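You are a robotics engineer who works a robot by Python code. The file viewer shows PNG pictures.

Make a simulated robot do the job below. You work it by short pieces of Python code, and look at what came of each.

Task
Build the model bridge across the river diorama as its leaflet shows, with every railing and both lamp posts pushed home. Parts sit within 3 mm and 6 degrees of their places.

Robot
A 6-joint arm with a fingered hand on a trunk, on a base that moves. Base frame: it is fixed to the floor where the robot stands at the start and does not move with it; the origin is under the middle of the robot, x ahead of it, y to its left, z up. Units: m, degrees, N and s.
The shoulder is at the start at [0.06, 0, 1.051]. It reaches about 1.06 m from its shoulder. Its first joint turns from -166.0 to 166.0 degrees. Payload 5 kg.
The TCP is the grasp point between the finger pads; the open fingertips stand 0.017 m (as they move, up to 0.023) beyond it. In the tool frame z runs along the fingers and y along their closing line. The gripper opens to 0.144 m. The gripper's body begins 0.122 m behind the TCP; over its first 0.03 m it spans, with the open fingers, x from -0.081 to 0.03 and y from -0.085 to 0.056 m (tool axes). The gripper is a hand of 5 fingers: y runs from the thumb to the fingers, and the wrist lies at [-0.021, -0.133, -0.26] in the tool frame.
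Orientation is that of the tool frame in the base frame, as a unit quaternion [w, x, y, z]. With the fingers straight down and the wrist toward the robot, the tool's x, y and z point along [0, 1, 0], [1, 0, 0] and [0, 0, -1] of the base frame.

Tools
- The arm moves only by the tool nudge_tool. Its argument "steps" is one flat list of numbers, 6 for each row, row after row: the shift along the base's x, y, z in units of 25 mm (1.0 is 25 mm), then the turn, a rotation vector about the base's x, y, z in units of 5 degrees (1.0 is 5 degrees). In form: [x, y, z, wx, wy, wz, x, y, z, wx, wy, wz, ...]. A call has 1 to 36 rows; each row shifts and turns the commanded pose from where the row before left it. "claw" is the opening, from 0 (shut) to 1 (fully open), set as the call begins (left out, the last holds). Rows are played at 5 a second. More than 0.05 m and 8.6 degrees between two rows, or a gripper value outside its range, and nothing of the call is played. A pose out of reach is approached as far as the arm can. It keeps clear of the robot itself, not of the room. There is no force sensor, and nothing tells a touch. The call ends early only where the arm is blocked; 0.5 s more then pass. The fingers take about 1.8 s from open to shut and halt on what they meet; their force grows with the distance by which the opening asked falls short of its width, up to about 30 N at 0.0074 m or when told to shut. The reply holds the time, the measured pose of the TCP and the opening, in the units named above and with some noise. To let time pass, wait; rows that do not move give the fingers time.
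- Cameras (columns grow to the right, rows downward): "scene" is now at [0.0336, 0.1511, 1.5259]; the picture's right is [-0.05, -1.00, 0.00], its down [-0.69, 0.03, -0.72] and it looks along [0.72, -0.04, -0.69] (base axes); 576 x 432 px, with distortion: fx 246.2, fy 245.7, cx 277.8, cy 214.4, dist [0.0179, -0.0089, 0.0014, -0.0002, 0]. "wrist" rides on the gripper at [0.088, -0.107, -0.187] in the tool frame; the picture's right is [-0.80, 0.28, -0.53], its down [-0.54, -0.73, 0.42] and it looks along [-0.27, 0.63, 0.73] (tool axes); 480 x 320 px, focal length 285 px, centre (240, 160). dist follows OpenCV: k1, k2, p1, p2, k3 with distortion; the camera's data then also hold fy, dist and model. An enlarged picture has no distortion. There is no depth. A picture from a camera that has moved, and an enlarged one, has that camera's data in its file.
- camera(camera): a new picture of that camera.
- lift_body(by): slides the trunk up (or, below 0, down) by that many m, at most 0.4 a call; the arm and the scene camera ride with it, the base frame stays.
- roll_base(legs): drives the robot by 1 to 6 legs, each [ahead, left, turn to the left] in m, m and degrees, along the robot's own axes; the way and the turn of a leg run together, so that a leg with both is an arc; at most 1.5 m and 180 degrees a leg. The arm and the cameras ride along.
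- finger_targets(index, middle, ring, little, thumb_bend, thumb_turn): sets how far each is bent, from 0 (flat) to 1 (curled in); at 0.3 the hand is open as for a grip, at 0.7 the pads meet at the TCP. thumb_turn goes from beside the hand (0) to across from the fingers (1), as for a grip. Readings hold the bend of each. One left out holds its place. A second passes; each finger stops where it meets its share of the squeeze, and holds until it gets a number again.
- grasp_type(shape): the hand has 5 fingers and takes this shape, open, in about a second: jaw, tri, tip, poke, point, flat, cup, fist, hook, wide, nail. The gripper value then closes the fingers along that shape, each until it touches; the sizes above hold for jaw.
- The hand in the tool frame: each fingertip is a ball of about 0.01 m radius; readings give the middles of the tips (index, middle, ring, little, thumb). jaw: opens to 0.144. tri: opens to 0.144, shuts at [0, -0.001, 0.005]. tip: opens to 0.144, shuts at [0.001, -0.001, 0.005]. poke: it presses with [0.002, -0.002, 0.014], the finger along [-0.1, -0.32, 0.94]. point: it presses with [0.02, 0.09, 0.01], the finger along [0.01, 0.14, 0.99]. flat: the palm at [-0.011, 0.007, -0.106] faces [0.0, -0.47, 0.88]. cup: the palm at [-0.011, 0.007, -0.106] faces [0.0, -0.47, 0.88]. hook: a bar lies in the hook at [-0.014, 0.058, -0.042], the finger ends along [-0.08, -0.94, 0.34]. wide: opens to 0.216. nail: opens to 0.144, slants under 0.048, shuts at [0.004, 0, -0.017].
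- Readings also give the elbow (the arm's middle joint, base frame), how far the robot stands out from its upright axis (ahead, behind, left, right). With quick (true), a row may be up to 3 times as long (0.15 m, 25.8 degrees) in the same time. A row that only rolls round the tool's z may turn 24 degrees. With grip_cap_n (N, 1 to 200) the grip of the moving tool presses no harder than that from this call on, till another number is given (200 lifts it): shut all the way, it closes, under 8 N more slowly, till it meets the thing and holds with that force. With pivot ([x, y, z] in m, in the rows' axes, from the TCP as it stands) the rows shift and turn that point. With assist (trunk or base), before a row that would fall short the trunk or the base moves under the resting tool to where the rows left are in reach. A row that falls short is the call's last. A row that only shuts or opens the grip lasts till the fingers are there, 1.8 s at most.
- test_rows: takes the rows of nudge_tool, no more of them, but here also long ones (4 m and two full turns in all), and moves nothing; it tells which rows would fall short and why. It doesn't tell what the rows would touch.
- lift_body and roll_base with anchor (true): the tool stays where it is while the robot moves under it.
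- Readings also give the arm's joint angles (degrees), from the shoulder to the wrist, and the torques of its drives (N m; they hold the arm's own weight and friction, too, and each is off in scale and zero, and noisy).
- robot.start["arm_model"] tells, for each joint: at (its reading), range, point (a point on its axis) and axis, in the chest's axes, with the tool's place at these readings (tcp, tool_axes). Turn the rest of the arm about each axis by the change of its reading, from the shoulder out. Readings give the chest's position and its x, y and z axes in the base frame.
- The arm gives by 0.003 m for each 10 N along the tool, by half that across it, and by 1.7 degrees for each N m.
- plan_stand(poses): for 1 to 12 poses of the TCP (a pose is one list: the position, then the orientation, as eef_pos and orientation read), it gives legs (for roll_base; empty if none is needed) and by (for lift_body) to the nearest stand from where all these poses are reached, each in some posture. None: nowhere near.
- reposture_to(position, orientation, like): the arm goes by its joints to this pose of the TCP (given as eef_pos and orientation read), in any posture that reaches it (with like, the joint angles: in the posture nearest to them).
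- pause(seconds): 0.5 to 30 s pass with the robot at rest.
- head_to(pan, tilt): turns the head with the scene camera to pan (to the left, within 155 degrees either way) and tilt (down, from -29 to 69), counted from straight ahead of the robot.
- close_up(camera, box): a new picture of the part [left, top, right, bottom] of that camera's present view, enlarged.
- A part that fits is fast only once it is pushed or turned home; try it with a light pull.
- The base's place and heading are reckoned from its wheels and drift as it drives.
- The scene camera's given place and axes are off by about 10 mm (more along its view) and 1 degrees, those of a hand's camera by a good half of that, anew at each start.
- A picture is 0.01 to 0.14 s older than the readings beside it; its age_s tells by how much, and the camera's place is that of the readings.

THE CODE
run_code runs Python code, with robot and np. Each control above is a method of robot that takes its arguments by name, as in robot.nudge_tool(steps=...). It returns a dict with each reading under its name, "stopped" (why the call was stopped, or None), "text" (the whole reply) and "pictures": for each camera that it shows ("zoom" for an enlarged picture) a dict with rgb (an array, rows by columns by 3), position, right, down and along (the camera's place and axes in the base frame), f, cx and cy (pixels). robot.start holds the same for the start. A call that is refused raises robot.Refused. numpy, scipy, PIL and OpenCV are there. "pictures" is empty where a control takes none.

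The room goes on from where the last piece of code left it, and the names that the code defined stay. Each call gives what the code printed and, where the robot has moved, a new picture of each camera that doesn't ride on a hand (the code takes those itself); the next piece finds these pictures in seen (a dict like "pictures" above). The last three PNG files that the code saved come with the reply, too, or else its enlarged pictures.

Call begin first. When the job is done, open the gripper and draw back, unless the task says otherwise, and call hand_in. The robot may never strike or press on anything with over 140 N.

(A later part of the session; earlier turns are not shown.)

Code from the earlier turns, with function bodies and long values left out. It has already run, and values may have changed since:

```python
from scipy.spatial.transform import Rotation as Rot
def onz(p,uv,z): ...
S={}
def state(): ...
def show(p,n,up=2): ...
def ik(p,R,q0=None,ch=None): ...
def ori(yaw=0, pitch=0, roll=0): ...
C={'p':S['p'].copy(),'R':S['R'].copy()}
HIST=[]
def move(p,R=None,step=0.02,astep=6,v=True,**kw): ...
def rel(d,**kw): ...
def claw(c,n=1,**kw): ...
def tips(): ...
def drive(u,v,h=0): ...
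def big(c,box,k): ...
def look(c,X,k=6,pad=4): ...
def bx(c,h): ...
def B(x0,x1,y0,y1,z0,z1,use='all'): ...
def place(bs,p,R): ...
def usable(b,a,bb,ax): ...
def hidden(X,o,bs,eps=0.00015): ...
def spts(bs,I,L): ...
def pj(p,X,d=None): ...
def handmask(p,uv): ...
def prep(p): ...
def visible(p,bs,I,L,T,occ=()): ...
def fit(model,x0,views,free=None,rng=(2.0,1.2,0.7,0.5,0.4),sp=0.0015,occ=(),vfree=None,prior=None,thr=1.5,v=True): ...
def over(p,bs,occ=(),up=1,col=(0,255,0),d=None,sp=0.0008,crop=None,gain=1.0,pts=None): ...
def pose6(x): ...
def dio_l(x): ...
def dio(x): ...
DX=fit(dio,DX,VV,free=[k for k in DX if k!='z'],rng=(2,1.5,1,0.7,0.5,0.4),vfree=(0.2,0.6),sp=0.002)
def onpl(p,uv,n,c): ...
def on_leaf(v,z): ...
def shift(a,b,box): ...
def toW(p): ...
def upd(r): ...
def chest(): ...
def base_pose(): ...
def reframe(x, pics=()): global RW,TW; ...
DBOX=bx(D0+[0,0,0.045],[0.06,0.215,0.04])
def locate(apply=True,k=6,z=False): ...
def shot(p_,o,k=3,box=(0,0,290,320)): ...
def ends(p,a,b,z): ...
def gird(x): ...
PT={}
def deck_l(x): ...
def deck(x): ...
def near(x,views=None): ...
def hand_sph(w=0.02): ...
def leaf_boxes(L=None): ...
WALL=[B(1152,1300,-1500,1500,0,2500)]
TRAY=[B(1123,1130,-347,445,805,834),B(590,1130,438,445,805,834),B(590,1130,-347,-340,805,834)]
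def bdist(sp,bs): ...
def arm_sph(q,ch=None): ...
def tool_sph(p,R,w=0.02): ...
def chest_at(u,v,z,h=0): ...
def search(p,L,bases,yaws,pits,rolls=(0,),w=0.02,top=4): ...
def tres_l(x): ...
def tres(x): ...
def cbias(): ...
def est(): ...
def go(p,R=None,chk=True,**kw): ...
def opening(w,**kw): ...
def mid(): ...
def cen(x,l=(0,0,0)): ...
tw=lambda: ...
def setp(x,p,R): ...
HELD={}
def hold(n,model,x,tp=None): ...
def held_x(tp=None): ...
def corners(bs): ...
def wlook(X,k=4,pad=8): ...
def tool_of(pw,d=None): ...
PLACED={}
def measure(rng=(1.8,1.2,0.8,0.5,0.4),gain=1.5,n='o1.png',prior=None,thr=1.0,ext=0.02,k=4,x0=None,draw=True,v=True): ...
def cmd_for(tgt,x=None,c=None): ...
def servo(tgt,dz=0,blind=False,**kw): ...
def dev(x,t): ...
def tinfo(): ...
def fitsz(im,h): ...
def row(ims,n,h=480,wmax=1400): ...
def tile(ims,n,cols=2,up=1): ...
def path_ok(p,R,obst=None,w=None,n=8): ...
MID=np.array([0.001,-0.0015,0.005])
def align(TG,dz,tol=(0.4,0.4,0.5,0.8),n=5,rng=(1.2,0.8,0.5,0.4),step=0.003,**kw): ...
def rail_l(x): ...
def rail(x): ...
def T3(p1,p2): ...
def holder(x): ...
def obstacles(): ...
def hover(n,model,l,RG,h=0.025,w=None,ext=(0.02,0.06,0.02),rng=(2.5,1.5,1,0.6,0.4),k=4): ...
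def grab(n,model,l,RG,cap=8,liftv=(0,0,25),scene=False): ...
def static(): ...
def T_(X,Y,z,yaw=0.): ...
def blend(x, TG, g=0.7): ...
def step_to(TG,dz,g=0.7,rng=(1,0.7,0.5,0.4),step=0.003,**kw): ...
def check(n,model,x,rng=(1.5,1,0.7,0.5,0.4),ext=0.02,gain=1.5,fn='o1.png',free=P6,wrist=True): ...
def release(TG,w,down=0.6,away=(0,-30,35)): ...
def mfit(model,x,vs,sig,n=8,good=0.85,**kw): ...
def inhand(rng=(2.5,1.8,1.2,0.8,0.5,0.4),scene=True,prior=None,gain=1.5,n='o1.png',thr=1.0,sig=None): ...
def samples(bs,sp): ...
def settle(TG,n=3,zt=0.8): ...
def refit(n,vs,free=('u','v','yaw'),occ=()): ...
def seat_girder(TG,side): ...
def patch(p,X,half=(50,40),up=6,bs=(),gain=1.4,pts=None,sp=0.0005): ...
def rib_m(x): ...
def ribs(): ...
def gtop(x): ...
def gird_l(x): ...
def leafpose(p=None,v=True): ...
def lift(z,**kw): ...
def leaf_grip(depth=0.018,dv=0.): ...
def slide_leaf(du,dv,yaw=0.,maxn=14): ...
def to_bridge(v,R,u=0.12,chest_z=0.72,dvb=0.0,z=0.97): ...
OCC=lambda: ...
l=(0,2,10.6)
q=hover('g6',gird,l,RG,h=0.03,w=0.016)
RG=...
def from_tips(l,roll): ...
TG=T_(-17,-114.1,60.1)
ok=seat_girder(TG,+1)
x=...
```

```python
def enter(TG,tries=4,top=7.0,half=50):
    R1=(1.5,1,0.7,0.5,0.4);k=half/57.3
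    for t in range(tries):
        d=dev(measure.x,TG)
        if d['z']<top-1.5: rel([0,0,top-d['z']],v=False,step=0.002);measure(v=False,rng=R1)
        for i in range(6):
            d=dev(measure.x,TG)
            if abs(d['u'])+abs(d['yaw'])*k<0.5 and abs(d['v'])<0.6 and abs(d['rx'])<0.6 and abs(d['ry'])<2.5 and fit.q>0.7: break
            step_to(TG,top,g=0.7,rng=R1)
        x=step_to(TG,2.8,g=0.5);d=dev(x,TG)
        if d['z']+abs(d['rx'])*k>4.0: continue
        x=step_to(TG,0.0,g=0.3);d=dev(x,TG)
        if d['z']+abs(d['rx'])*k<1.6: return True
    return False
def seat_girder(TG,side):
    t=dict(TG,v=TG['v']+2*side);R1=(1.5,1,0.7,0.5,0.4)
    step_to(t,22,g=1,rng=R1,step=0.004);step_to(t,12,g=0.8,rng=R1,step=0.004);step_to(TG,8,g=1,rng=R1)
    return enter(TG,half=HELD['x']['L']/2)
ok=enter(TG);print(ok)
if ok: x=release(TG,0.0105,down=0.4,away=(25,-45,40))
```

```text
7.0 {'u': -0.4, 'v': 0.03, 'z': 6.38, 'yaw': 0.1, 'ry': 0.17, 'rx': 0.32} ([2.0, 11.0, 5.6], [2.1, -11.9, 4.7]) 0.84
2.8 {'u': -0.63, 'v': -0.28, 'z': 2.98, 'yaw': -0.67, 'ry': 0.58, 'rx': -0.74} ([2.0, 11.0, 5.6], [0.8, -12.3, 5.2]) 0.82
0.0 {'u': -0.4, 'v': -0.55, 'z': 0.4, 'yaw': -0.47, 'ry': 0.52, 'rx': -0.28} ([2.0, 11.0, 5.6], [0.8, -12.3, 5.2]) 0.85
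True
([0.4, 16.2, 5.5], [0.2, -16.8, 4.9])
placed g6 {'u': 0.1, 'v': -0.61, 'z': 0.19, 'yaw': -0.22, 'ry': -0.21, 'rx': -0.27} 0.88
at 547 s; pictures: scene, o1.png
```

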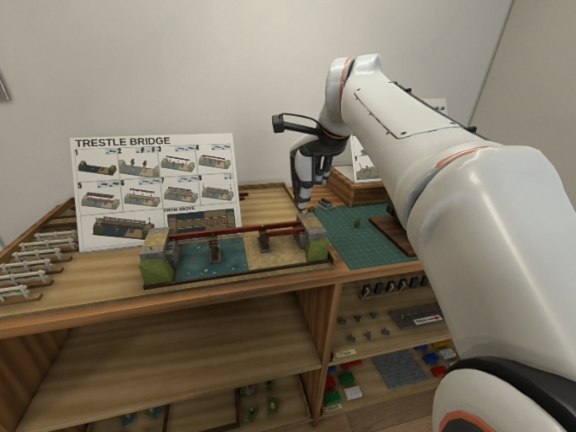

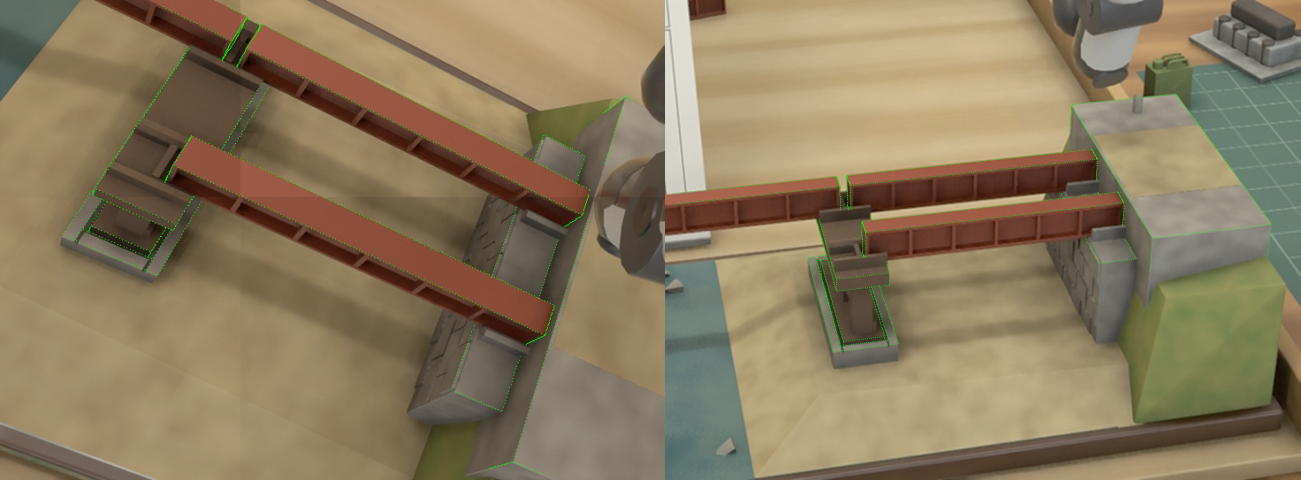

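```python
PT['g6'].update(ry=0.,rx=0.);PLACED['g6']=(gird,PT['g6'])
opening(0.016);lift(0.98);go([0.70,-0.30,1.10],ori(0,0,0),v=False);drive(0.235,-0.30);upd(robot.head_to(pan=5,tilt=42));go([0.80,-0.38,1.12],ori(0,0,10),v=False);x_=locate();leafpose()
FLOOR=[B(590,1130,-347,445,790,810.5)]
for n,offs in (('g1',(-52,-47)),('g2',(-42,-36))):
  x=PT[n];oth=gird(PT['g2' if n=='g1' else 'g1'])
  for off in offs:
    for roll in (10,15,20,25):
        RG=ori(x['yaw'],-3,roll);G=cen(x,(0,off,10.6));ts=tool_sph(G-RG@MID,RG,0.015);q=ik(G-RG@MID,RG)[0]
        print(n,off,roll,'leaf',round(bdist(ts,leaf_boxes())*1000),'wall',round(bdist(ts,WALL)*1000),'floor',round(bdist(ts[16:],FLOOR)*1000),'other',round(bdist(ts,oth)*1000),'arm',round(bdist(arm_sph(q),leaf_boxes())*1000),q.round(0))
row([leafpose.p],'o1.png',200)
```

```text
chest z 0.9774 tcp [ 0.698  -0.2813  1.2072]
base [ 0.2365 -0.2992  0.0194] None tcp [ 0.8151 -0.3639  1.0995]
{'u': '688.76±0.09', 'v': '-122.06±0.05', 'yaw': '0.03±0.03'} n 680 inl 0.96
leaflet du,dv,yaw [ 0.33 97.83 -0.11] inl 447 / 579
g1 -52 10 leaf 7 wall 35 floor 31 other 7 arm 34 [-5. 37.  0. 82.  7. 24. -9.]
g1 -52 15 leaf 5 wall 35 floor 28 other 8 arm 56 [ -3.  38.   0.  82.  22.  24. -22.]
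g1 -52 20 leaf 12 wall 35 floor 23 other 8 arm 77 [ -1.  38.   0.  83.  36.  26. -34.]
g1 -52 25 leaf 26 wall 34 floor 18 other 8 arm 98 [  1.  39.   0.  83.  46.  29. -44.]
g1 -47 10 leaf 7 wall 35 floor 31 other 3 arm 29 [-5. 37.  0. 82.  6. 24. -7.]
g1 -47 15 leaf 5 wall 35 floor 28 other 4 arm 51 [ -3.  38.   0.  82.  22.  24. -21.]
g1 -47 20 leaf 9 wall 35 floor 23 other 5 arm 72 [ -1.  38.   0.  83.  35.  26. -33.]
g1 -47 25 leaf 22 wall 34 floor 18 other 5 arm 93 [  1.  39.   0.  83.  46.  29. -43.]
g2 -42 10 leaf -17 wall 54 floor 31 other 1 arm 47 [ -4.  34.   0.  86.  27.  27. -38.]
g2 -42 15 leaf -11 wall 52 floor 28 other 1 arm 67 [ -2.  35.   0.  86.  36.  31. -47.]
g2 -42 20 leaf 6 wall 50 floor 23 other 1 arm 86 [ -0.  37.   0.  85.  43.  35. -54.]
g2 -42 25 leaf 25 wall 48 floor 18 other 0 arm 106 [  2.  38.   0.  84.  48.  39. -59.]
g2 -36 10 leaf -16 wall 55 floor 31 other 2 arm 41 [ -5.  34.   0.  87.  26.  27. -37.]
g2 -36 15 leaf -16 wall 53 floor 28 other 2 arm 61 [ -3.  35.   0.  86.  36.  30. -46.]
g2 -36 20 leaf 0 wall 51 floor 23 other 1 arm 81 [ -1.  37.   0.  85.  43.  34. -53.]
g2 -36 25 leaf 19 wall 49 floor 18 other 1 arm 100 [  1.  38.   0.  84.  49.  39. -59.]
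at 558 s; pictures: scene, o1.png
```

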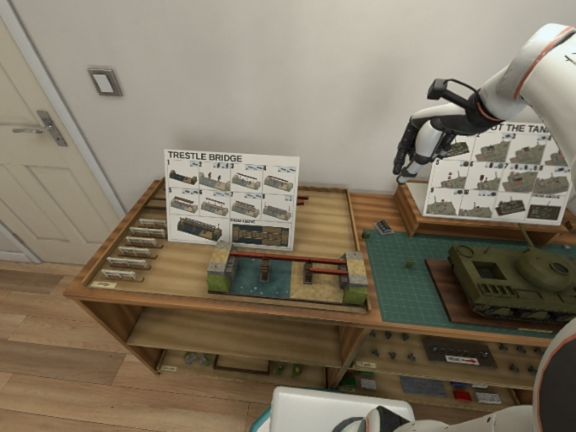

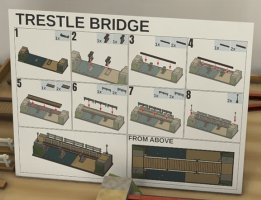

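```python
RG=ori(PT['g1']['yaw'],-3,25);l=(0,-49,10.6)
go([0.95,-0.26,0.98],RG,v=False);go([1.05,-0.22,0.88],RG,v=False)
q=hover('g1',gird,l,RG,h=0.022,w=0.015)
print(q,path_ok(cen(PT['g1'],l)-RG@MID,RG))
row([over(hover.pw,gird(PT['g1'])+gird(PT['g2']),pts=tw()),look('scene',bx([1.0,-0.17,0.93],[0.1,0.1,0.13]),4)],'o0.png')
```

```text
{'u': '1060.90±0.08', 'v': '-127.85±0.24', 'yaw': '-2.60±0.16'} n 251 inl 0.31
0.30677290836653387 (np.True_, 'clear 18 mm, min|J6| 29, q=[  1.  38.   0.  84.  48.  29. -44.]')
at 564 s; pictures: scene, o0.png
```

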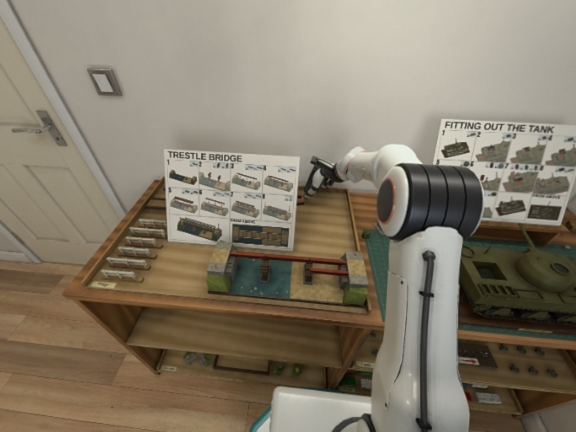

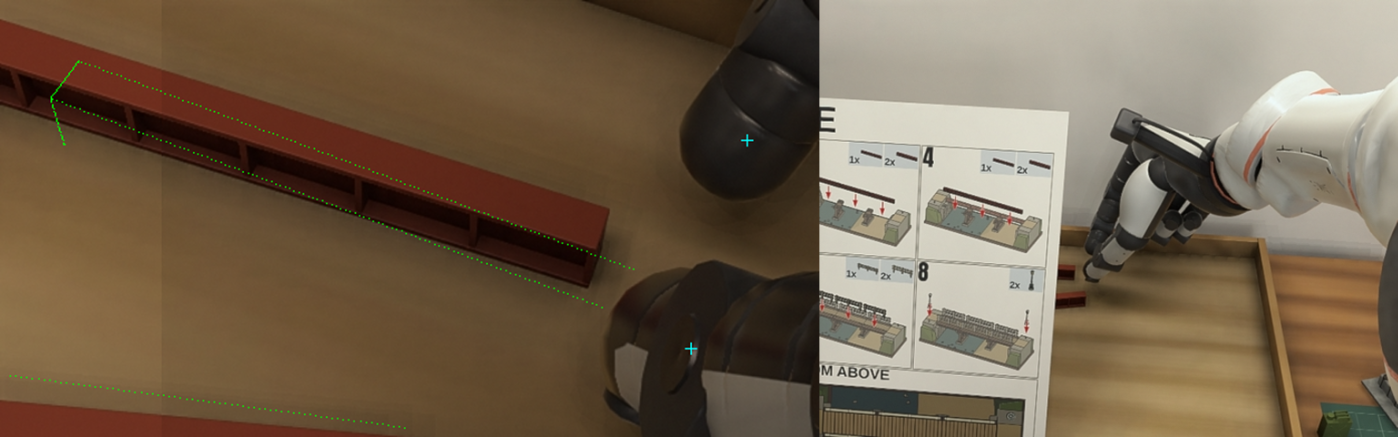

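```python
state();print(S['p'],C['p'],est()[0],cbias(),S['r']['chest position']);print(np.array(HIST).round(1)[-5:])
pw=big('wrist',[60,60,300,320],3);ps=look('scene',bx([1.04,-0.17,0.83],[0.05,0.06,0.03]),6)
print(onz(hover.pw,(608*hover.pw['rgb'].shape[1]/819,208*hover.pw['rgb'].shape[1]/819),0.8245))
row([over(pw,gird(dict(PT['g1'],u=1062.7,yaw=-0.2))+gird(PT['g2'])+TRAY[:1],pts=tw()),over(ps,gird(dict(PT['g1'],u=1062.7,yaw=-0.2))+gird(PT['g2'])+TRAY,pts=tw(),up=2)],'o0.png',640,1600)
```

```text
[ 1.0635 -0.1774  0.8459] [ 1.0624 -0.1801  0.847 ] [ 1.0637 -0.179   0.8468] [-1.3316 -1.1067  0.1288  0.0071  0.018  -0.0479] [0.2916, -0.2601, 0.9786]
[[-0.8 -0.9 -0.5 -0.1  0.3 -0.2]
 [-1.2 -0.5 -0.2 -0.   0.  -0.1]
 [-2.1 -0.3 -0.2  0.  -0.1 -0. ]
 [-2.2 -0.4 -0.1  0.   0.   0.1]
 [-1.2 -2.7  1.5  0.1 -0.2  0.2]]
[ 1.0722 -0.1578  0.8245]
at 565 s; pictures: scene, o0.png
```

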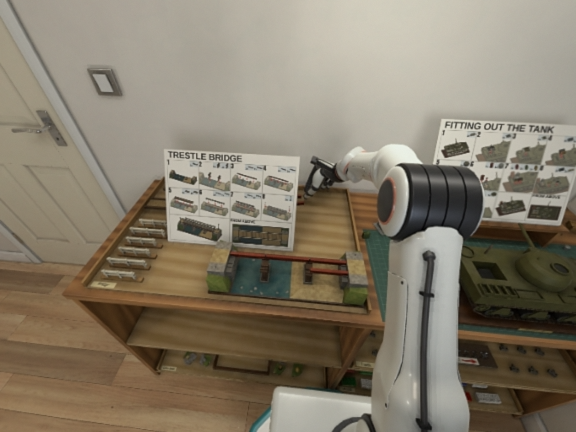

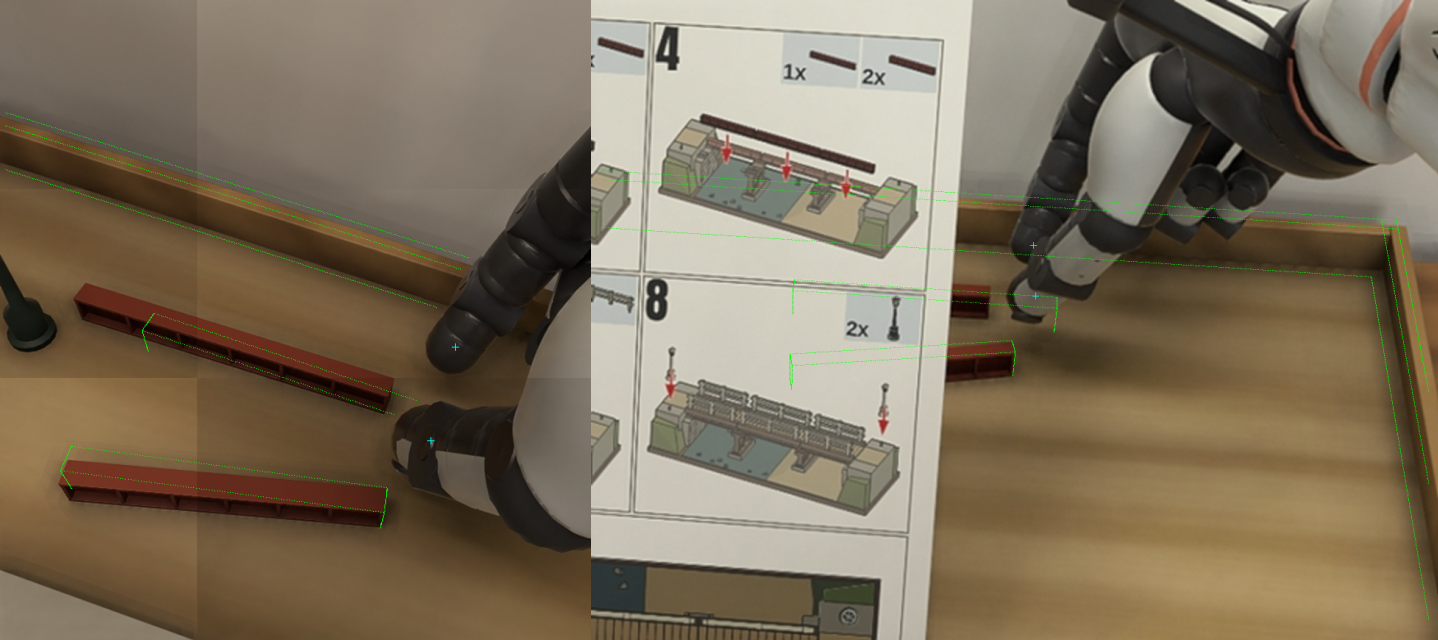

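```python
PT['g1']=mfit(gird,dict(PT['g1'],u=1066.,v=-97.5,yaw=0.),[pw],dict(u=2,v=2,yaw=1.5),free=['u','v','yaw'],rng=(3,2,1.2,0.7,0.4),thr=1.0,sp=0.001,n=10);print({k:round(PT['g1'][k],1) for k in('u','v','yaw')},fit.q)
PT['g2']=mfit(gird,dict(PT['g2'],u=1017.5,yaw=13.),[pw],dict(u=2,v=2,yaw=1.5),free=['u','v','yaw'],rng=(3,2,1.2,0.7,0.4),thr=1.0,sp=0.001,n=10);print({k:round(PT['g2'][k],1) for k in('u','v','yaw')},fit.q)
def hover(n,model,l,RG,h=0.025,w=None,rng=(2.5,1.5,1,0.6,0.4),k=4):
    x=PT[n];G=cen(x,l)
    if w is not None and abs(S['r']['grip_width']-w)>0.002: opening(w);state()
    go(G-RG@MID+[0,0,h+0.015],RG,step=0.007,astep=2.5,v=False);go(G-RG@MID+[0,0,h],RG,step=0.005,v=False)
    pw=wlook(np.r_[corners(model(x)),[G+[0,0,h]]],k);x1=mfit(model,x,[pw],dict(u=1.5,v=1.5,yaw=1),n=6,good=0.8,free=['u','v','yaw'],rng=rng,thr=1.0,prior=dict(u=3,v=3,yaw=3),sp=0.001);q=fit.q
    print('hover',n,dev(x1,x),round(q,2))
    row([over(pw,model(x1),gain=1.4,pts=tw())],'o0.png',360);hover.pw=pw
    if q>0.55: PT[n]=x1
    return q
rel([0,-10,15],step=0.005,v=False)
RG=ori(PT['g2']['yaw'],-3,25);l=(0,-40,10.6)
q=hover('g2',gird,l,RG,h=0.025,w=0.015);G=cen(PT['g2'],l);print(path_ok(G-RG@MID,RG),bdist(tool_sph(G-RG@MID,RG,0.015),gird(PT['g1'])))
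```

```text
{'u': 1067.2, 'v': -97.6, 'yaw': 1.0} 0.8349514563106796
{'u': 1017.2, 'v': -120.3, 'yaw': 13.7} 0.8606811145510835
hover g2 {'u': -0.0, 'v': -1.32, 'z': 0.0, 'yaw': -0.07, 'ry': 0.0, 'rx': 0.0} 0.99
(np.True_, 'clear 29 mm, min|J6| 42, q=[  2.  39.   0.  83.  48.  42. -61.]') 0.004756257491028756
at 569 s; pictures: scene, o0.png
```

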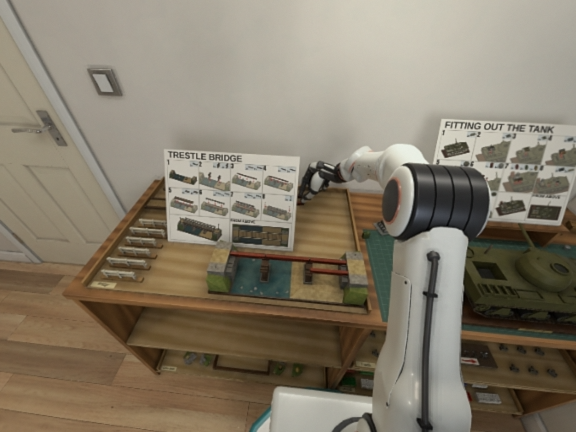

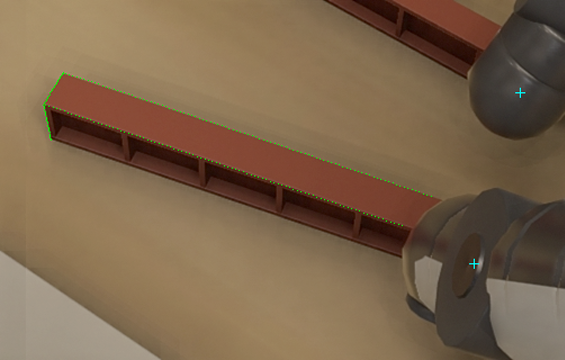

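```python
def pinch(n,model,l,RG,cap=14):
    G=cen(PT[n],l);go(G-RG@MID+[0,0,0.010],RG,step=0.005,v=False);go(G-RG@MID,RG,step=0.003,v=False)
    r=claw(0,grip_cap_n=cap);hold(n,model,PT[n]);print('width',r['grip_width'],tinfo()[:2])
pinch('g2',gird,l,RG)
z0=C['p'][2];rel([0,0,2.5],v=False,step=0.002);rel([12,-72,0],v=False,step=0.006);rel([0,0,-2.5],v=False,step=0.002)
x=held_x();opening(0.015);state();rel([0,0,10],v=False,step=0.003);rel([0,0,20],v=False,step=0.005)
pw=big('wrist',[100,100,300,280],3)
PT['g2']=mfit(gird,dict(x,z=810.5,rx=0.,ry=0.),[pw],dict(u=2,v=2,yaw=4),free=['u','v','yaw'],rng=(3,2,1.2,0.7,0.4),thr=1.0,sp=0.001,n=16);print({k:round(PT['g2'][k],1) for k in('u','v','yaw')},fit.q)
row([over(pw,gird(PT['g2'])+gird(PT['g1']))],'o1.png',400)
for roll in (10,15,20):
    RG=ori(PT['g2']['yaw'],-3,roll);G=cen(PT['g2'],(0,0,10.6));print(roll,[round(bdist(tool_sph(G-RG@MID+[0,0,h],RG,0.015),leaf_boxes())*1000) for h in(0,0.04)],bdist(tool_sph(G-RG@MID,RG,0.015),gird(PT['g1'])))
```

```text
width 0.0011 ([2.6, 9.4, 6.1], [2.3, -12.8, 4.3])
{'u': 1027.3, 'v': -193.8, 'yaw': 15.6} 0.9622641509433962
10 [13, 21] 0.022663033627554025
15 [30, 35] 0.02346136218783466
20 [48, 51] 0.02423562523671578
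at 582 s; pictures: scene, o1.png
```

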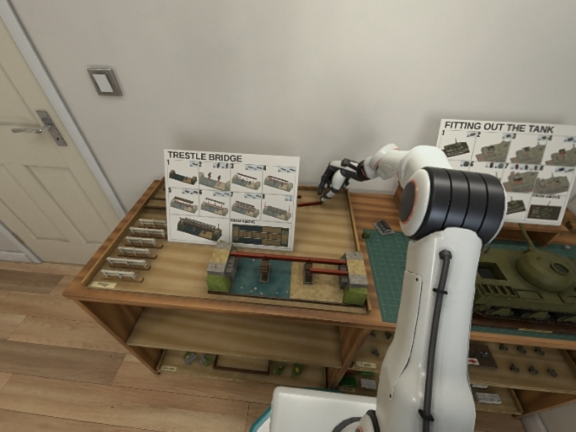

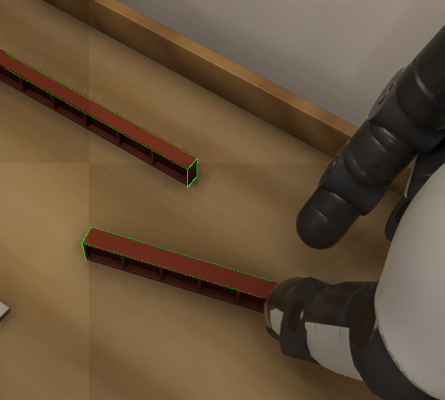

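```python
rel([0,0,10],v=False,step=0.005)
RG=ori(PT['g2']['yaw'],-3,12);l=(0,0,10.6)
q=hover('g2',gird,l,RG,h=0.025);assert q>0.6
RG=ori(PT['g2']['yaw'],-3,12);pinch('g2',gird,l,RG)
rel([0,0,6],v=False,step=0.003);rel([0,-25,30],v=False,step=0.007);rel([-20,-40,40],v=False,step=0.01);from_tips(l,12)
go([0.92,-0.27,0.99],ori(5,-3,12),v=False)
x_=to_bridge(-0.009,ori(-3,-3,12))
x=inhand(n='o0.png')
TG=T_(-17,114.1,60.1)
servo(dict(TG,v=TG['v']-3),30,blind=True,step=0.008,v=False);x=measure(v=False);print(dev(x,TG),tinfo(),fit.q)
```

```text
hover g2 {'u': -0.32, 'v': -0.16, 'z': 0.0, 'yaw': 0.13, 'ry': 0.0, 'rx': 0.0} 1.0
width 0.0034 ([1.7, 10.1, 5.8], [0.0, -14.3, 4.9])
base [ 0.1198 -0.0088 -0.1406] None tcp [ 0.692  -0.0117  0.9996]
chest z 0.7221 tcp [ 0.6922 -0.0123  1.0024]
{'u': '688.57±0.14', 'v': '-122.59±0.06', 'yaw': '0.02±0.05'} n 657 inl 0.85
inhand {'u': 693.0, 'v': -6.2, 'z': 951.3, 'yaw': 0.7, 'ry': 1.0, 'rx': -0.4} q 0.84
{'u': 0.28, 'v': -3.52, 'z': 28.81, 'yaw': -0.35, 'ry': -1.37, 'rx': -0.18} ([1.7, 10.1, 5.8], [0.1, -14.4, 5.4], array([167.8,  -3.1,  87.2])) 0.8858718710224862
at 608 s; pictures: scene, o0.png, o1.png
```

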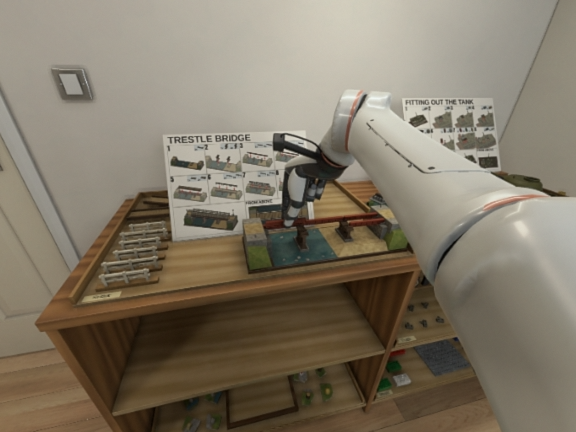

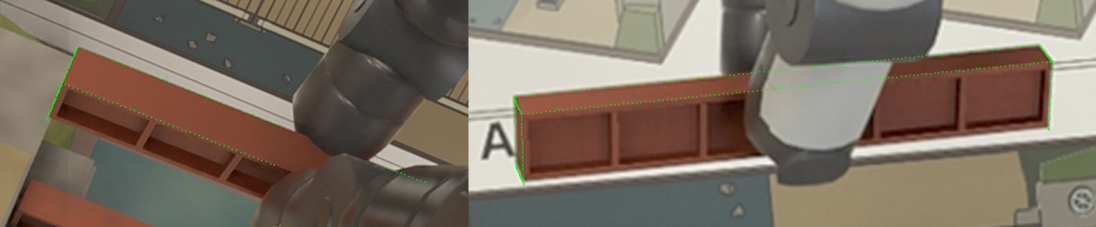

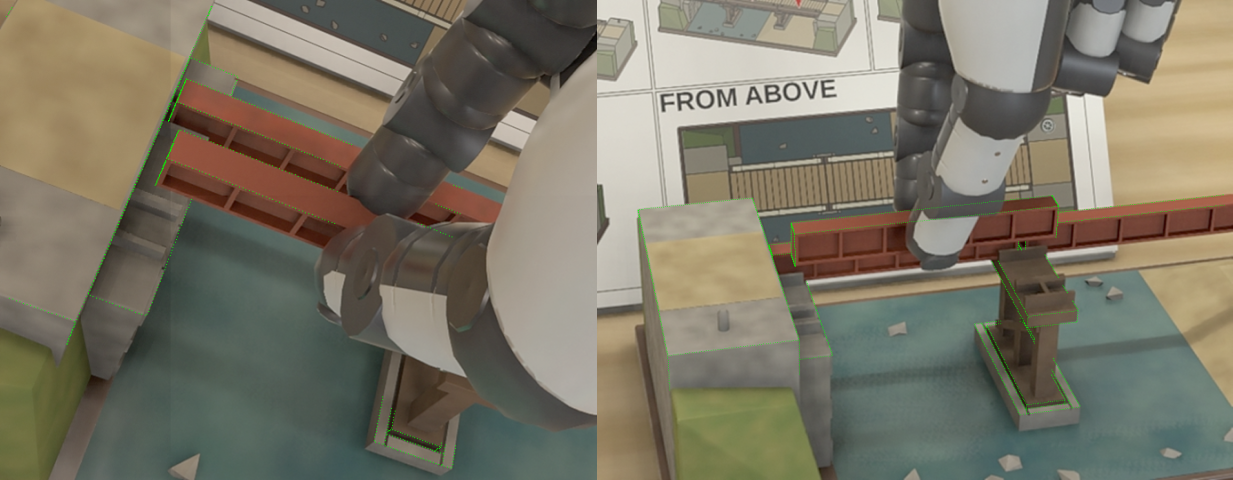

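```python
TG=T_(-16.9,114.1,60.1)
ok=seat_girder(TG,-1);print(ok)
if ok: x=release(TG,0.0105,down=0.4,away=(25,-45,40))
```

```text
22 {'u': 0.27, 'v': 0.49, 'z': 22.55, 'yaw': 0.16, 'ry': -0.1, 'rx': 0.01} ([1.7, 10.1, 5.8], [0.1, -14.4, 5.4]) 0.9
12 {'u': 0.48, 'v': 0.55, 'z': 11.59, 'yaw': 0.13, 'ry': -0.41, 'rx': -0.15} ([1.7, 10.1, 5.8], [0.1, -14.4, 5.4]) 0.85
8 {'u': 0.05, 'v': -0.64, 'z': 7.84, 'yaw': -0.37, 'ry': -0.1, 'rx': 0.03} ([1.7, 10.1, 5.8], [0.1, -14.4, 5.4]) 0.86
7.0 {'u': -0.17, 'v': -0.11, 'z': 7.05, 'yaw': 0.05, 'ry': 0.4, 'rx': -0.07} ([1.7, 10.1, 5.8], [0.1, -14.4, 5.4]) 0.86
2.8 {'u': -0.4, 'v': 0.18, 'z': 3.32, 'yaw': 0.11, 'ry': -0.02, 'rx': 0.44} ([1.7, 10.1, 5.8], [0.1, -14.4, 5.4]) 0.85
0.0 {'u': -0.71, 'v': 0.96, 'z': 1.25, 'yaw': -0.22, 'ry': 0.4, 'rx': 0.09} ([1.7, 10.1, 5.8], [0.1, -14.4, 5.4]) 0.84
True
([2.3, 14.3, 6.4], [0.9, -17.3, 3.9])
placed g2 {'u': 1.13, 'v': 0.16, 'z': 0.53, 'yaw': -0.1, 'ry': -5.12, 'rx': 0.21} 0.83
at 620 s; pictures: scene, o1.png
```

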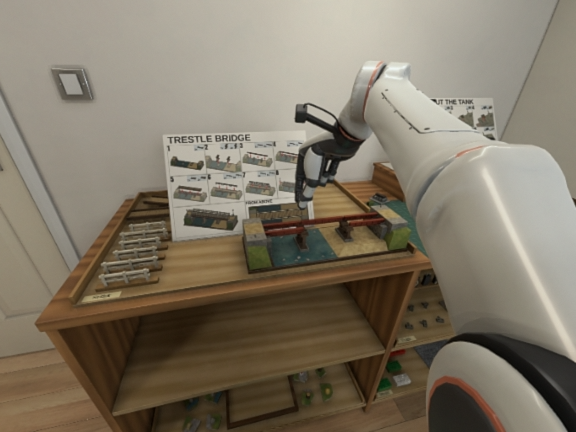

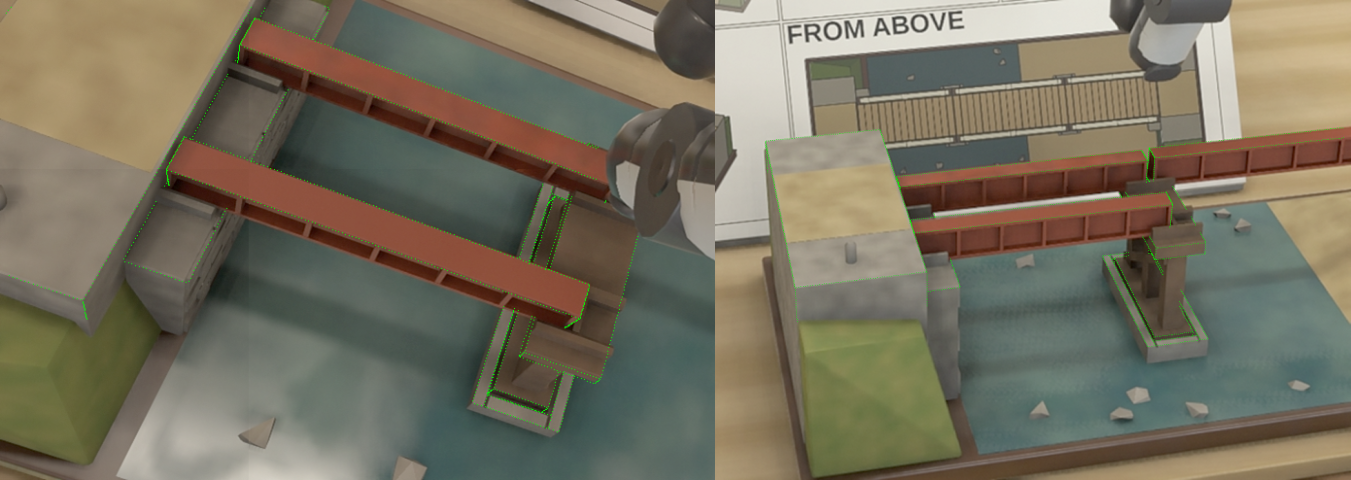

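```python
PT['g2'].update(u=671.7,z=870.1,ry=0.,rx=0.);PLACED['g2']=(gird,PT['g2'])
opening(0.015);lift(0.98);go([0.70,-0.05,1.12],ori(0,0,10),v=False);drive(0.235,-0.30);upd(robot.head_to(pan=5,tilt=42));go([0.80,-0.38,1.12],ori(0,0,15),v=False);x_=locate()
RG=ori(PT['g1']['yaw'],-3,26);l=(0,-50,10.6)
go([0.95,-0.26,0.99],RG,v=False,step=0.015,astep=3);go([1.06,-0.22,0.90],RG,v=False,step=0.01)
G=cen(PT['g1'],l);print([round(bdist(tool_sph(G-RG@MID+[0,0,h],RG,0.015),leaf_boxes())*1000) for h in(0,0.025,0.04)])
q=hover('g1',gird,l,RG,h=0.025);assert q>0.6
pinch('g1',gird,l,RG)
rel([0,0,2.5],v=False,step=0.002);rel([0,-88,0],v=False,step=0.006);rel([0,0,-2.5],v=False,step=0.002)
x=held_x();opening(0.015);state();rel([0,0,10],v=False,step=0.003);rel([0,0,20],v=False,step=0.005)
pw=big('wrist',[100,100,300,280],3)
PT['g1']=mfit(gird,dict(x,z=810.5,rx=0.,ry=0.),[pw],dict(u=2,v=2,yaw=4),free=['u','v','yaw'],rng=(3,2,1.2,0.7,0.4),thr=1.0,sp=0.001,n=16);print({k:round(PT['g1'][k],1) for k in('u','v','yaw')},fit.q)
row([over(pw,gird(PT['g1']))],'o1.png',300)
for roll in (10,15,20):
    RG=ori(PT['g1']['yaw'],-3,roll);G=cen(PT['g1'],(0,0,10.6));print(roll,[round(bdist(tool_sph(G-RG@MID+[0,0,h],RG,0.015),leaf_boxes())*1000) for h in(0,0.025,0.04)])
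```

```text
chest z 0.9775 tcp [ 0.699  -0.0546  1.2083]
base [ 0.2342 -0.3047 -0.284 ] None tcp [ 0.8134 -0.3494  1.1209]
{'u': '689.43±0.09', 'v': '-123.45±0.05', 'yaw': '-0.29±0.03'} n 678 inl 0.96
[12, 1, -4]
Traceback (most recent call last):
  File "code90", line 7, in <module>
    q=hover('g1',gird,l,RG,h=0.025);assert q>0.6
  File "code86", line 7, in hover
    go(G-RG@MID+[0,0,h+0.015],RG,step=0.007,astep=2.5,v=False);go(G-RG@MID+[0,0,h],RG,step=0.005,v=False)
    ~~^^^^^^^^^^^^^^^^^^^^^^^^^^^^^^^^^^^^^^^^^^^^^^^^^^^^^^^^
  File "code33", line 24, in go
    if not ok: raise RuntimeError('path: '+msg)
               ^^^^^^^^^^^^^^^^^^^^^^^^^^^^^^^^
RuntimeError: path: clear -4 mm, min|J6| 32, q=[ -2.  38.   0.  79.  39.  32. -35.]
at 637 s; pictures: scene, 1689_zoom.png, 1690_zoom.png
```

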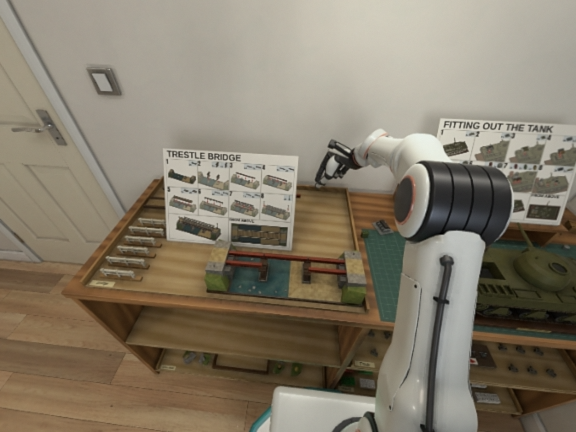

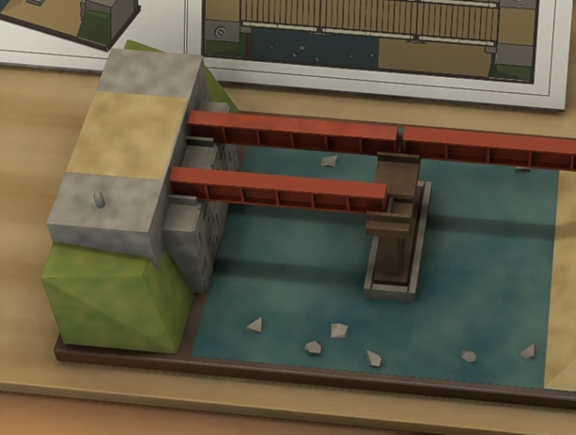

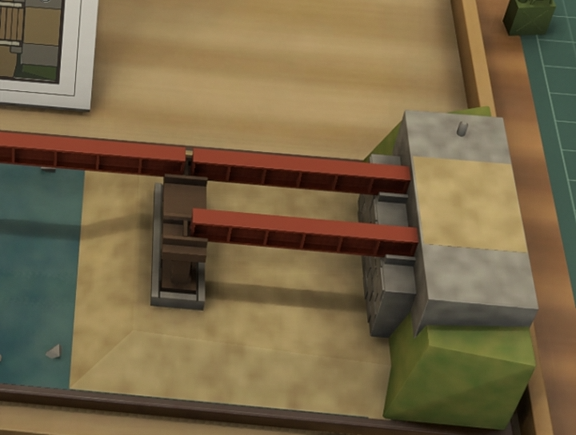

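```python
RG=ori(-1,-3,31);l=(0,-52,10.6);G=cen(PT['g1'],l);A=-RG[:,2]
print([(round(bdist(tool_sph(G-RG@MID+A*h,RG,0.015),leaf_boxes())*1000),round(bdist(tool_sph(G-RG@MID+A*h,RG,0.015)[16:],FLOOR)*1000)) for h in(0,0.015,0.03,0.05)])
go(G-RG@MID+A*0.055,RG,step=0.007,astep=2,v=False);go(G-RG@MID+A*0.03,RG,step=0.005,v=False)
pw=wlook(np.r_[corners(gird(PT['g1'])),[G+A*0.03]],4);x1=mfit(gird,PT['g1'],[pw],dict(u=1.5,v=1.5,yaw=1),n=6,good=0.8,free=['u','v','yaw'],rng=(2.5,1.5,1,0.6,0.4),thr=1.0,sp=0.001);print(dev(x1,PT['g1']),fit.q)
assert fit.q>0.6;PT['g1']=x1;G=cen(PT['g1'],l)
go(G-RG@MID+A*0.01,RG,step=0.004,v=False);go(G-RG@MID,RG,step=0.003,v=False)
row([over(big('wrist',[100,100,300,280],3),gird(PT['g1']),pts=tw()),look('scene',bx([1.0,-0.17,0.93],[0.1,0.1,0.13]),4)],'o0.png')
```

```text
[(22, 10), (24, 22), (28, 35), (36, 52)]
{'u': 0.44, 'v': -1.29, 'z': 0.0, 'yaw': -0.2, 'ry': 0.0, 'rx': 0.0} 0.9964539007092199
at 643 s; pictures: scene, o0.png
```

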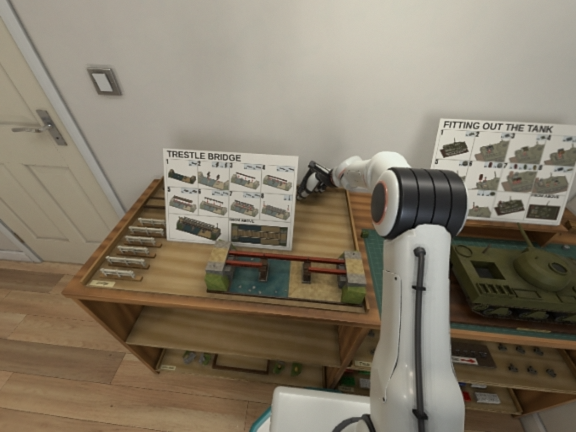

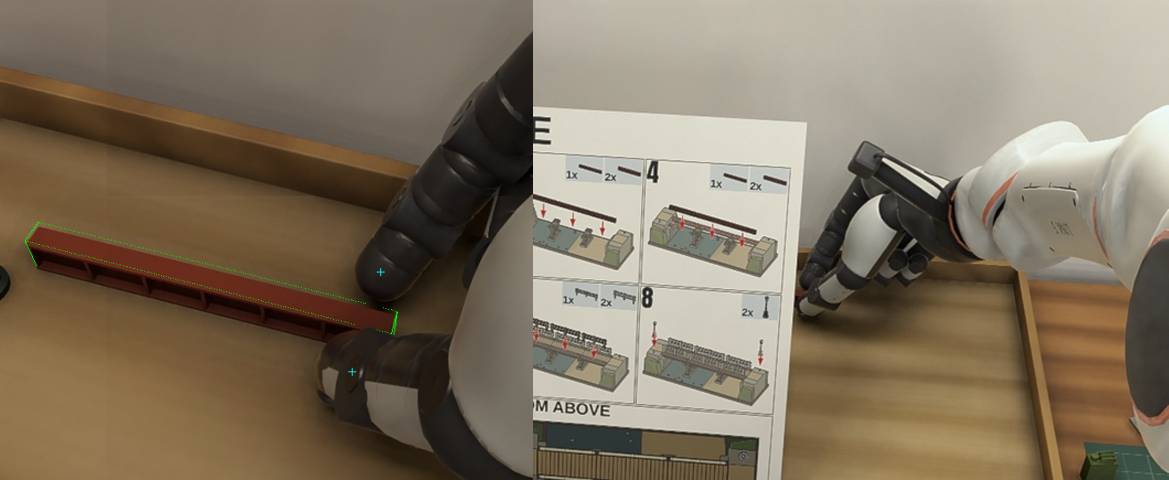

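```python
r=claw(0,grip_cap_n=14);hold('g1',gird,PT['g1']);print(r['grip_width'],tinfo())
rel([0,0,2.5],v=False,step=0.002);rel([0,-82,0],v=False,step=0.006);rel([0,0,-2.5],v=False,step=0.002)
x=held_x();opening(0.015);state();rel([0,0,10],v=False,step=0.003);rel([0,0,20],v=False,step=0.005)
pw=big('wrist',[100,100,300,280],3)
PT['g1']=mfit(gird,dict(x,z=810.5,rx=0.,ry=0.),[pw],dict(u=2,v=2,yaw=4),free=['u','v','yaw'],rng=(3,2,1.2,0.7,0.4),thr=1.0,sp=0.001,n=16);print({k:round(PT['g1'][k],1) for k in('u','v','yaw')},fit.q)
row([over(pw,gird(PT['g1']))],'o1.png',300)
for roll in (10,15,20,24):
    RG=ori(PT['g1']['yaw'],-3,roll);G=cen(PT['g1'],(0,0,10.6));print(roll,[round(bdist(tool_sph(G-RG@MID+[0,0,h],RG,0.015),leaf_boxes())*1000) for h in(0,0.025,0.04)])
```

```text
0.0037 ([1.5, 11.3, 4.5], [1.5, -11.8, 4.0], array([149. ,  -3.5,  90. ]))
{'u': 1069.6, 'v': -181.3, 'yaw': 0.5} 0.9395161290322581
10 [13, 0, -7]
15 [11, -1, -8]
20 [18, 10, 6]
24 [29, 22, 20]
at 654 s; pictures: scene, o1.png
```

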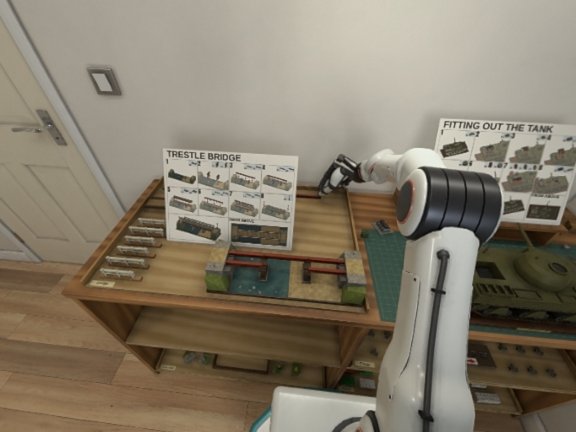

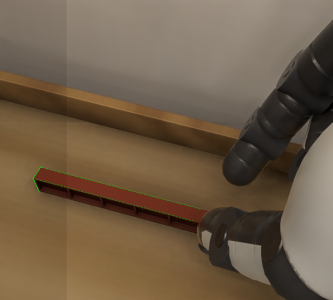

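```python
def putdown_and_find(n,model,w,z=810.5,box=(100,100,300,280)):
    x=held_x();opening(w);state();rel([0,0,10],v=False,step=0.003);rel([0,0,20],v=False,step=0.005)
    pw=big('wrist',list(box),3)
    PT[n]=mfit(model,dict(x,z=z,rx=0.,ry=0.),[pw],dict(u=2,v=2,yaw=4),free=['u','v','yaw'],rng=(3,2,1.2,0.7,0.4),thr=1.0,sp=0.001,n=16);print(n,{k:round(PT[n][k],1) for k in('u','v','yaw')},round(fit.q,2));return fit.q,pw
RG=ori(PT['g1']['yaw'],-3,24);l=(0,0,10.6)
q=hover('g1',gird,l,RG,h=0.025);assert q>0.6
pinch('g1',gird,l,RG);rel([0,0,2.5],v=False,step=0.002);move(C['p']+[-0.008,-0.056,0],Rot.from_euler('z',5,degrees=True).as_matrix()@C['R'],v=False,step=0.006);rel([0,0,-2.5],v=False,step=0.002)
q,_=putdown_and_find('g1',gird,0.015);assert q>0.6
RG=ori(PT['g1']['yaw'],-3,8);G=cen(PT['g1'],l);print([round(bdist(tool_sph(G-RG@MID+[0,0,h],RG,0.015),leaf_boxes())*1000) for h in(0,0.025,0.04)])
rel([0,0,8],v=False,step=0.005);q=hover('g1',gird,l,RG,h=0.025);assert q>0.6
pinch('g1',gird,l,RG)
rel([0,0,6],v=False,step=0.003);rel([-5,-15,30],v=False,step=0.007);rel([-20,-20,40],v=False,step=0.01);from_tips(l,8)
go([0.92,-0.27,0.99],ori(0,-3,8),v=False)
x_=to_bridge(-0.123,ori(-3,-3,8))
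x=inhand(n='o0.png')
TG=T_(-16.9,0.07,60.1)
servo(TG,30,blind=True,step=0.008,v=False);x=measure(v=False);print(dev(x,TG),tinfo(),fit.q)
refit('tA',measure.vs,occ=gird(x));refit('tB',measure.vs,occ=gird(x))
```

```text
hover g1 {'u': 0.41, 'v': 1.02, 'z': 0.0, 'yaw': 0.01, 'ry': 0.0, 'rx': 0.0} 0.98
width 0.0043 ([2.0, 10.1, 5.3], [2.4, -14.2, 4.5])
g1 {'u': 1064.2, 'v': -237.3, 'yaw': 5.5} 0.97
[33, 28, 26]
hover g1 {'u': 0.06, 'v': 0.11, 'z': 0.0, 'yaw': 0.18, 'ry': 0.0, 'rx': 0.0} 1.0
width 0.0044 ([2.9, 10.9, 6.4], [0.1, -11.4, 4.0])
base [ 0.12   -0.1235 -0.086 ] None tcp [ 0.6897 -0.1257  0.9994]
chest z 0.7212 tcp [ 0.692  -0.1244  1.001 ]
{'u': '688.91±0.13', 'v': '-121.71±0.05', 'yaw': '-0.07±0.05'} n 670 inl 0.87
inhand {'u': 696.4, 'v': -123.3, 'z': 951.9, 'yaw': -0.3, 'ry': 1.8, 'rx': -0.6} q 0.86
{'u': 2.03, 'v': -0.33, 'z': 29.16, 'yaw': 0.07, 'ry': -0.14, 'rx': -0.2} ([1.3, 11.9, 6.2], [-0.2, -12.3, 4.2], array([171.5,  -4.8,  88.4])) 0.853024307518372
{'u': '688.82±0.14', 'v': '-185.06±0.10', 'yaw': '179.86±0.27'} n 2897 inl 0.86
{'u': '689.35±0.10', 'v': '-60.53±0.06', 'yaw': '180.04±0.15'} n 2905 inl 0.87
at 696 s; pictures: scene, o0.png, o1.png
```

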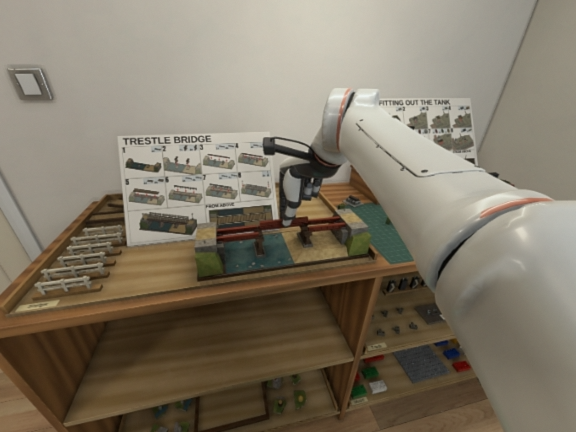

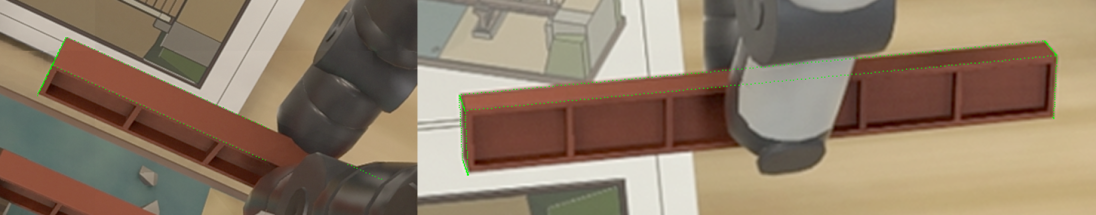

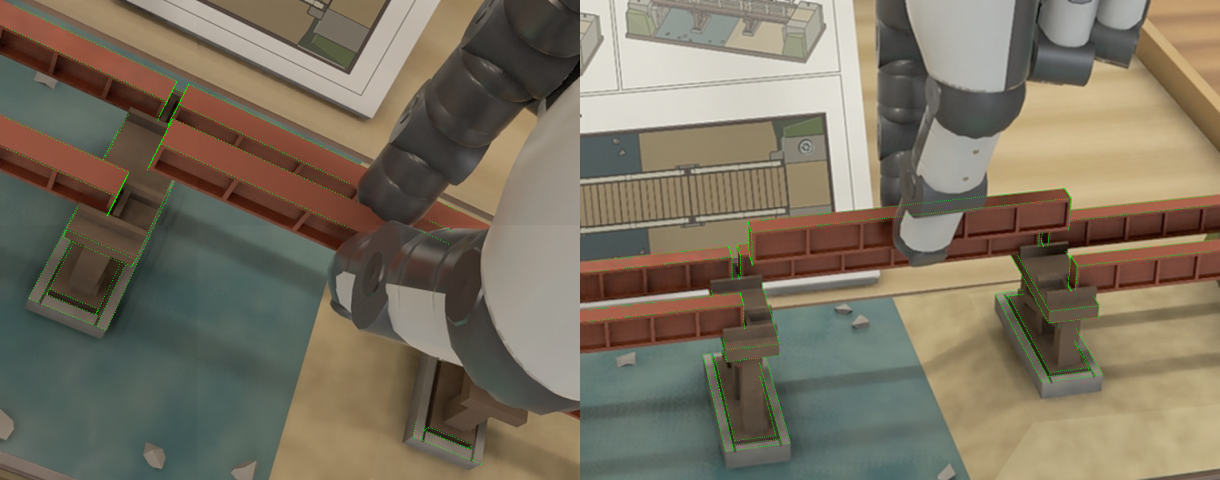

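```python
TG=T_(-16.7,0.1,60.1)
ok=seat_girder(TG,0);print(ok)
if ok:
    x=release(TG,0.0105,down=0.4,away=(25,-45,40))
    vs=[]
    for p_,o in [([0.71,-0.30,0.96],(0,8,0)),([0.71,-0.18,0.96],(0,8,0)),([0.71,-0.07,0.96],(0,8,0))]:
        go(p_,ori(*o),v=False);vs.append(big('wrist',[20,100,280,320],4))
    go([0.70,-0.2,1.0],ori(0,0,0),v=False);vs.append(look('scene',DBOX));VG=vs
    for n in('g5','g3','g4','g2','g1','g6'):
        st=dio(DX)+ribs()+[b for k,(m,y) in PLACED.items() if k!=n for b in m(y)]
        y=fit(lambda y:st+gtop(y),dict(PT[n],ry=0.),vs,free=['u','v','z','yaw','rx'],rng=(1.0,0.7,0.4),vfree=(0.6,1.2),thr=1.0,sp=0.0015,v=False);print(n,dev(y,T_(0,0,60)));PT[n]=y;PLACED[n]=(gird,y)
    show(vs[-1],'o1.png',1)
```

```text
22 {'u': -0.81, 'v': -0.48, 'z': 22.58, 'yaw': 0.21, 'ry': 1.55, 'rx': -0.22} ([1.3, 11.9, 6.2], [-0.2, -12.3, 4.2]) 0.87
12 {'u': -0.15, 'v': -0.21, 'z': 12.4, 'yaw': -0.14, 'ry': 0.16, 'rx': 0.06} ([1.3, 11.9, 6.2], [-0.2, -12.3, 4.2]) 0.86
8 {'u': 0.71, 'v': 0.04, 'z': 7.43, 'yaw': 0.29, 'ry': -0.25, 'rx': -0.23} ([1.3, 11.9, 6.2], [-0.2, -12.3, 4.2]) 0.86
7.0 {'u': 0.38, 'v': -0.18, 'z': 6.98, 'yaw': -0.19, 'ry': 0.05, 'rx': 0.34} ([1.3, 11.9, 6.2], [-0.2, -12.3, 4.2]) 0.86
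7.0 {'u': -0.35, 'v': 0.38, 'z': 6.56, 'yaw': -0.24, 'ry': -0.16, 'rx': 0.41} ([1.3, 11.9, 6.2], [-0.2, -12.3, 4.2]) 0.86
7.0 {'u': -0.27, 'v': 0.46, 'z': 7.03, 'yaw': 0.21, 'ry': 0.04, 'rx': -0.13} ([1.3, 11.9, 6.2], [-0.2, -12.3, 4.2]) 0.86
2.8 {'u': -0.18, 'v': -0.43, 'z': 3.54, 'yaw': -0.13, 'ry': 0.78, 'rx': -1.81} ([1.9, 11.6, 6.3], [-0.2, -12.3, 4.2]) 0.84
2.8 {'u': -0.1, 'v': -0.47, 'z': 3.51, 'yaw': -0.33, 'ry': 0.31, 'rx': -1.34} ([1.9, 11.6, 6.3], [-0.2, -12.3, 4.2]) 0.84
7.0 {'u': -0.01, 'v': -0.06, 'z': 6.74, 'yaw': 0.11, 'ry': -0.08, 'rx': -0.19} ([1.9, 11.6, 6.3], [-0.2, -12.3, 4.2]) 0.85
2.8 {'u': -0.23, 'v': -0.01, 'z': 3.35, 'yaw': -0.45, 'ry': -0.13, 'rx': 0.35} ([1.9, 11.6, 6.3], [-0.2, -12.3, 4.2]) 0.85
0.0 {'u': -0.28, 'v': -0.39, 'z': 0.51, 'yaw': -0.23, 'ry': -0.26, 'rx': -0.29} ([1.6, 10.9, 6.0], [-0.2, -12.3, 4.2]) 0.85
True
([1.2, 16.1, 6.3], [-0.2, -16.2, 4.0])
placed g1 {'u': 0.24, 'v': -0.35, 'z': 0.26, 'yaw': -0.13, 'ry': -1.18, 'rx': -0.19} 0.85
g5 {'u': 16.55, 'v': 113.6, 'z': 0.36, 'yaw': 0.16, 'ry': 0.0, 'rx': 0.12}
g3 {'u': 17.15, 'v': -0.14, 'z': 0.3, 'yaw': -0.09, 'ry': 0.0, 'rx': -0.04}
g4 {'u': 16.76, 'v': -114.5, 'z': 0.53, 'yaw': -0.28, 'ry': 0.0, 'rx': -0.16}
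g2 {'u': -17.02, 'v': 114.31, 'z': 0.91, 'yaw': 0.26, 'ry': 0.0, 'rx': 0.57}
g1 {'u': -16.73, 'v': -0.25, 'z': 0.34, 'yaw': -0.06, 'ry': 0.0, 'rx': -0.05}
g6 {'u': -17.1, 'v': -114.47, 'z': 0.52, 'yaw': -0.25, 'ry': 0.0, 'rx': -0.23}
at 720 s; pictures: scene, o1.png
```

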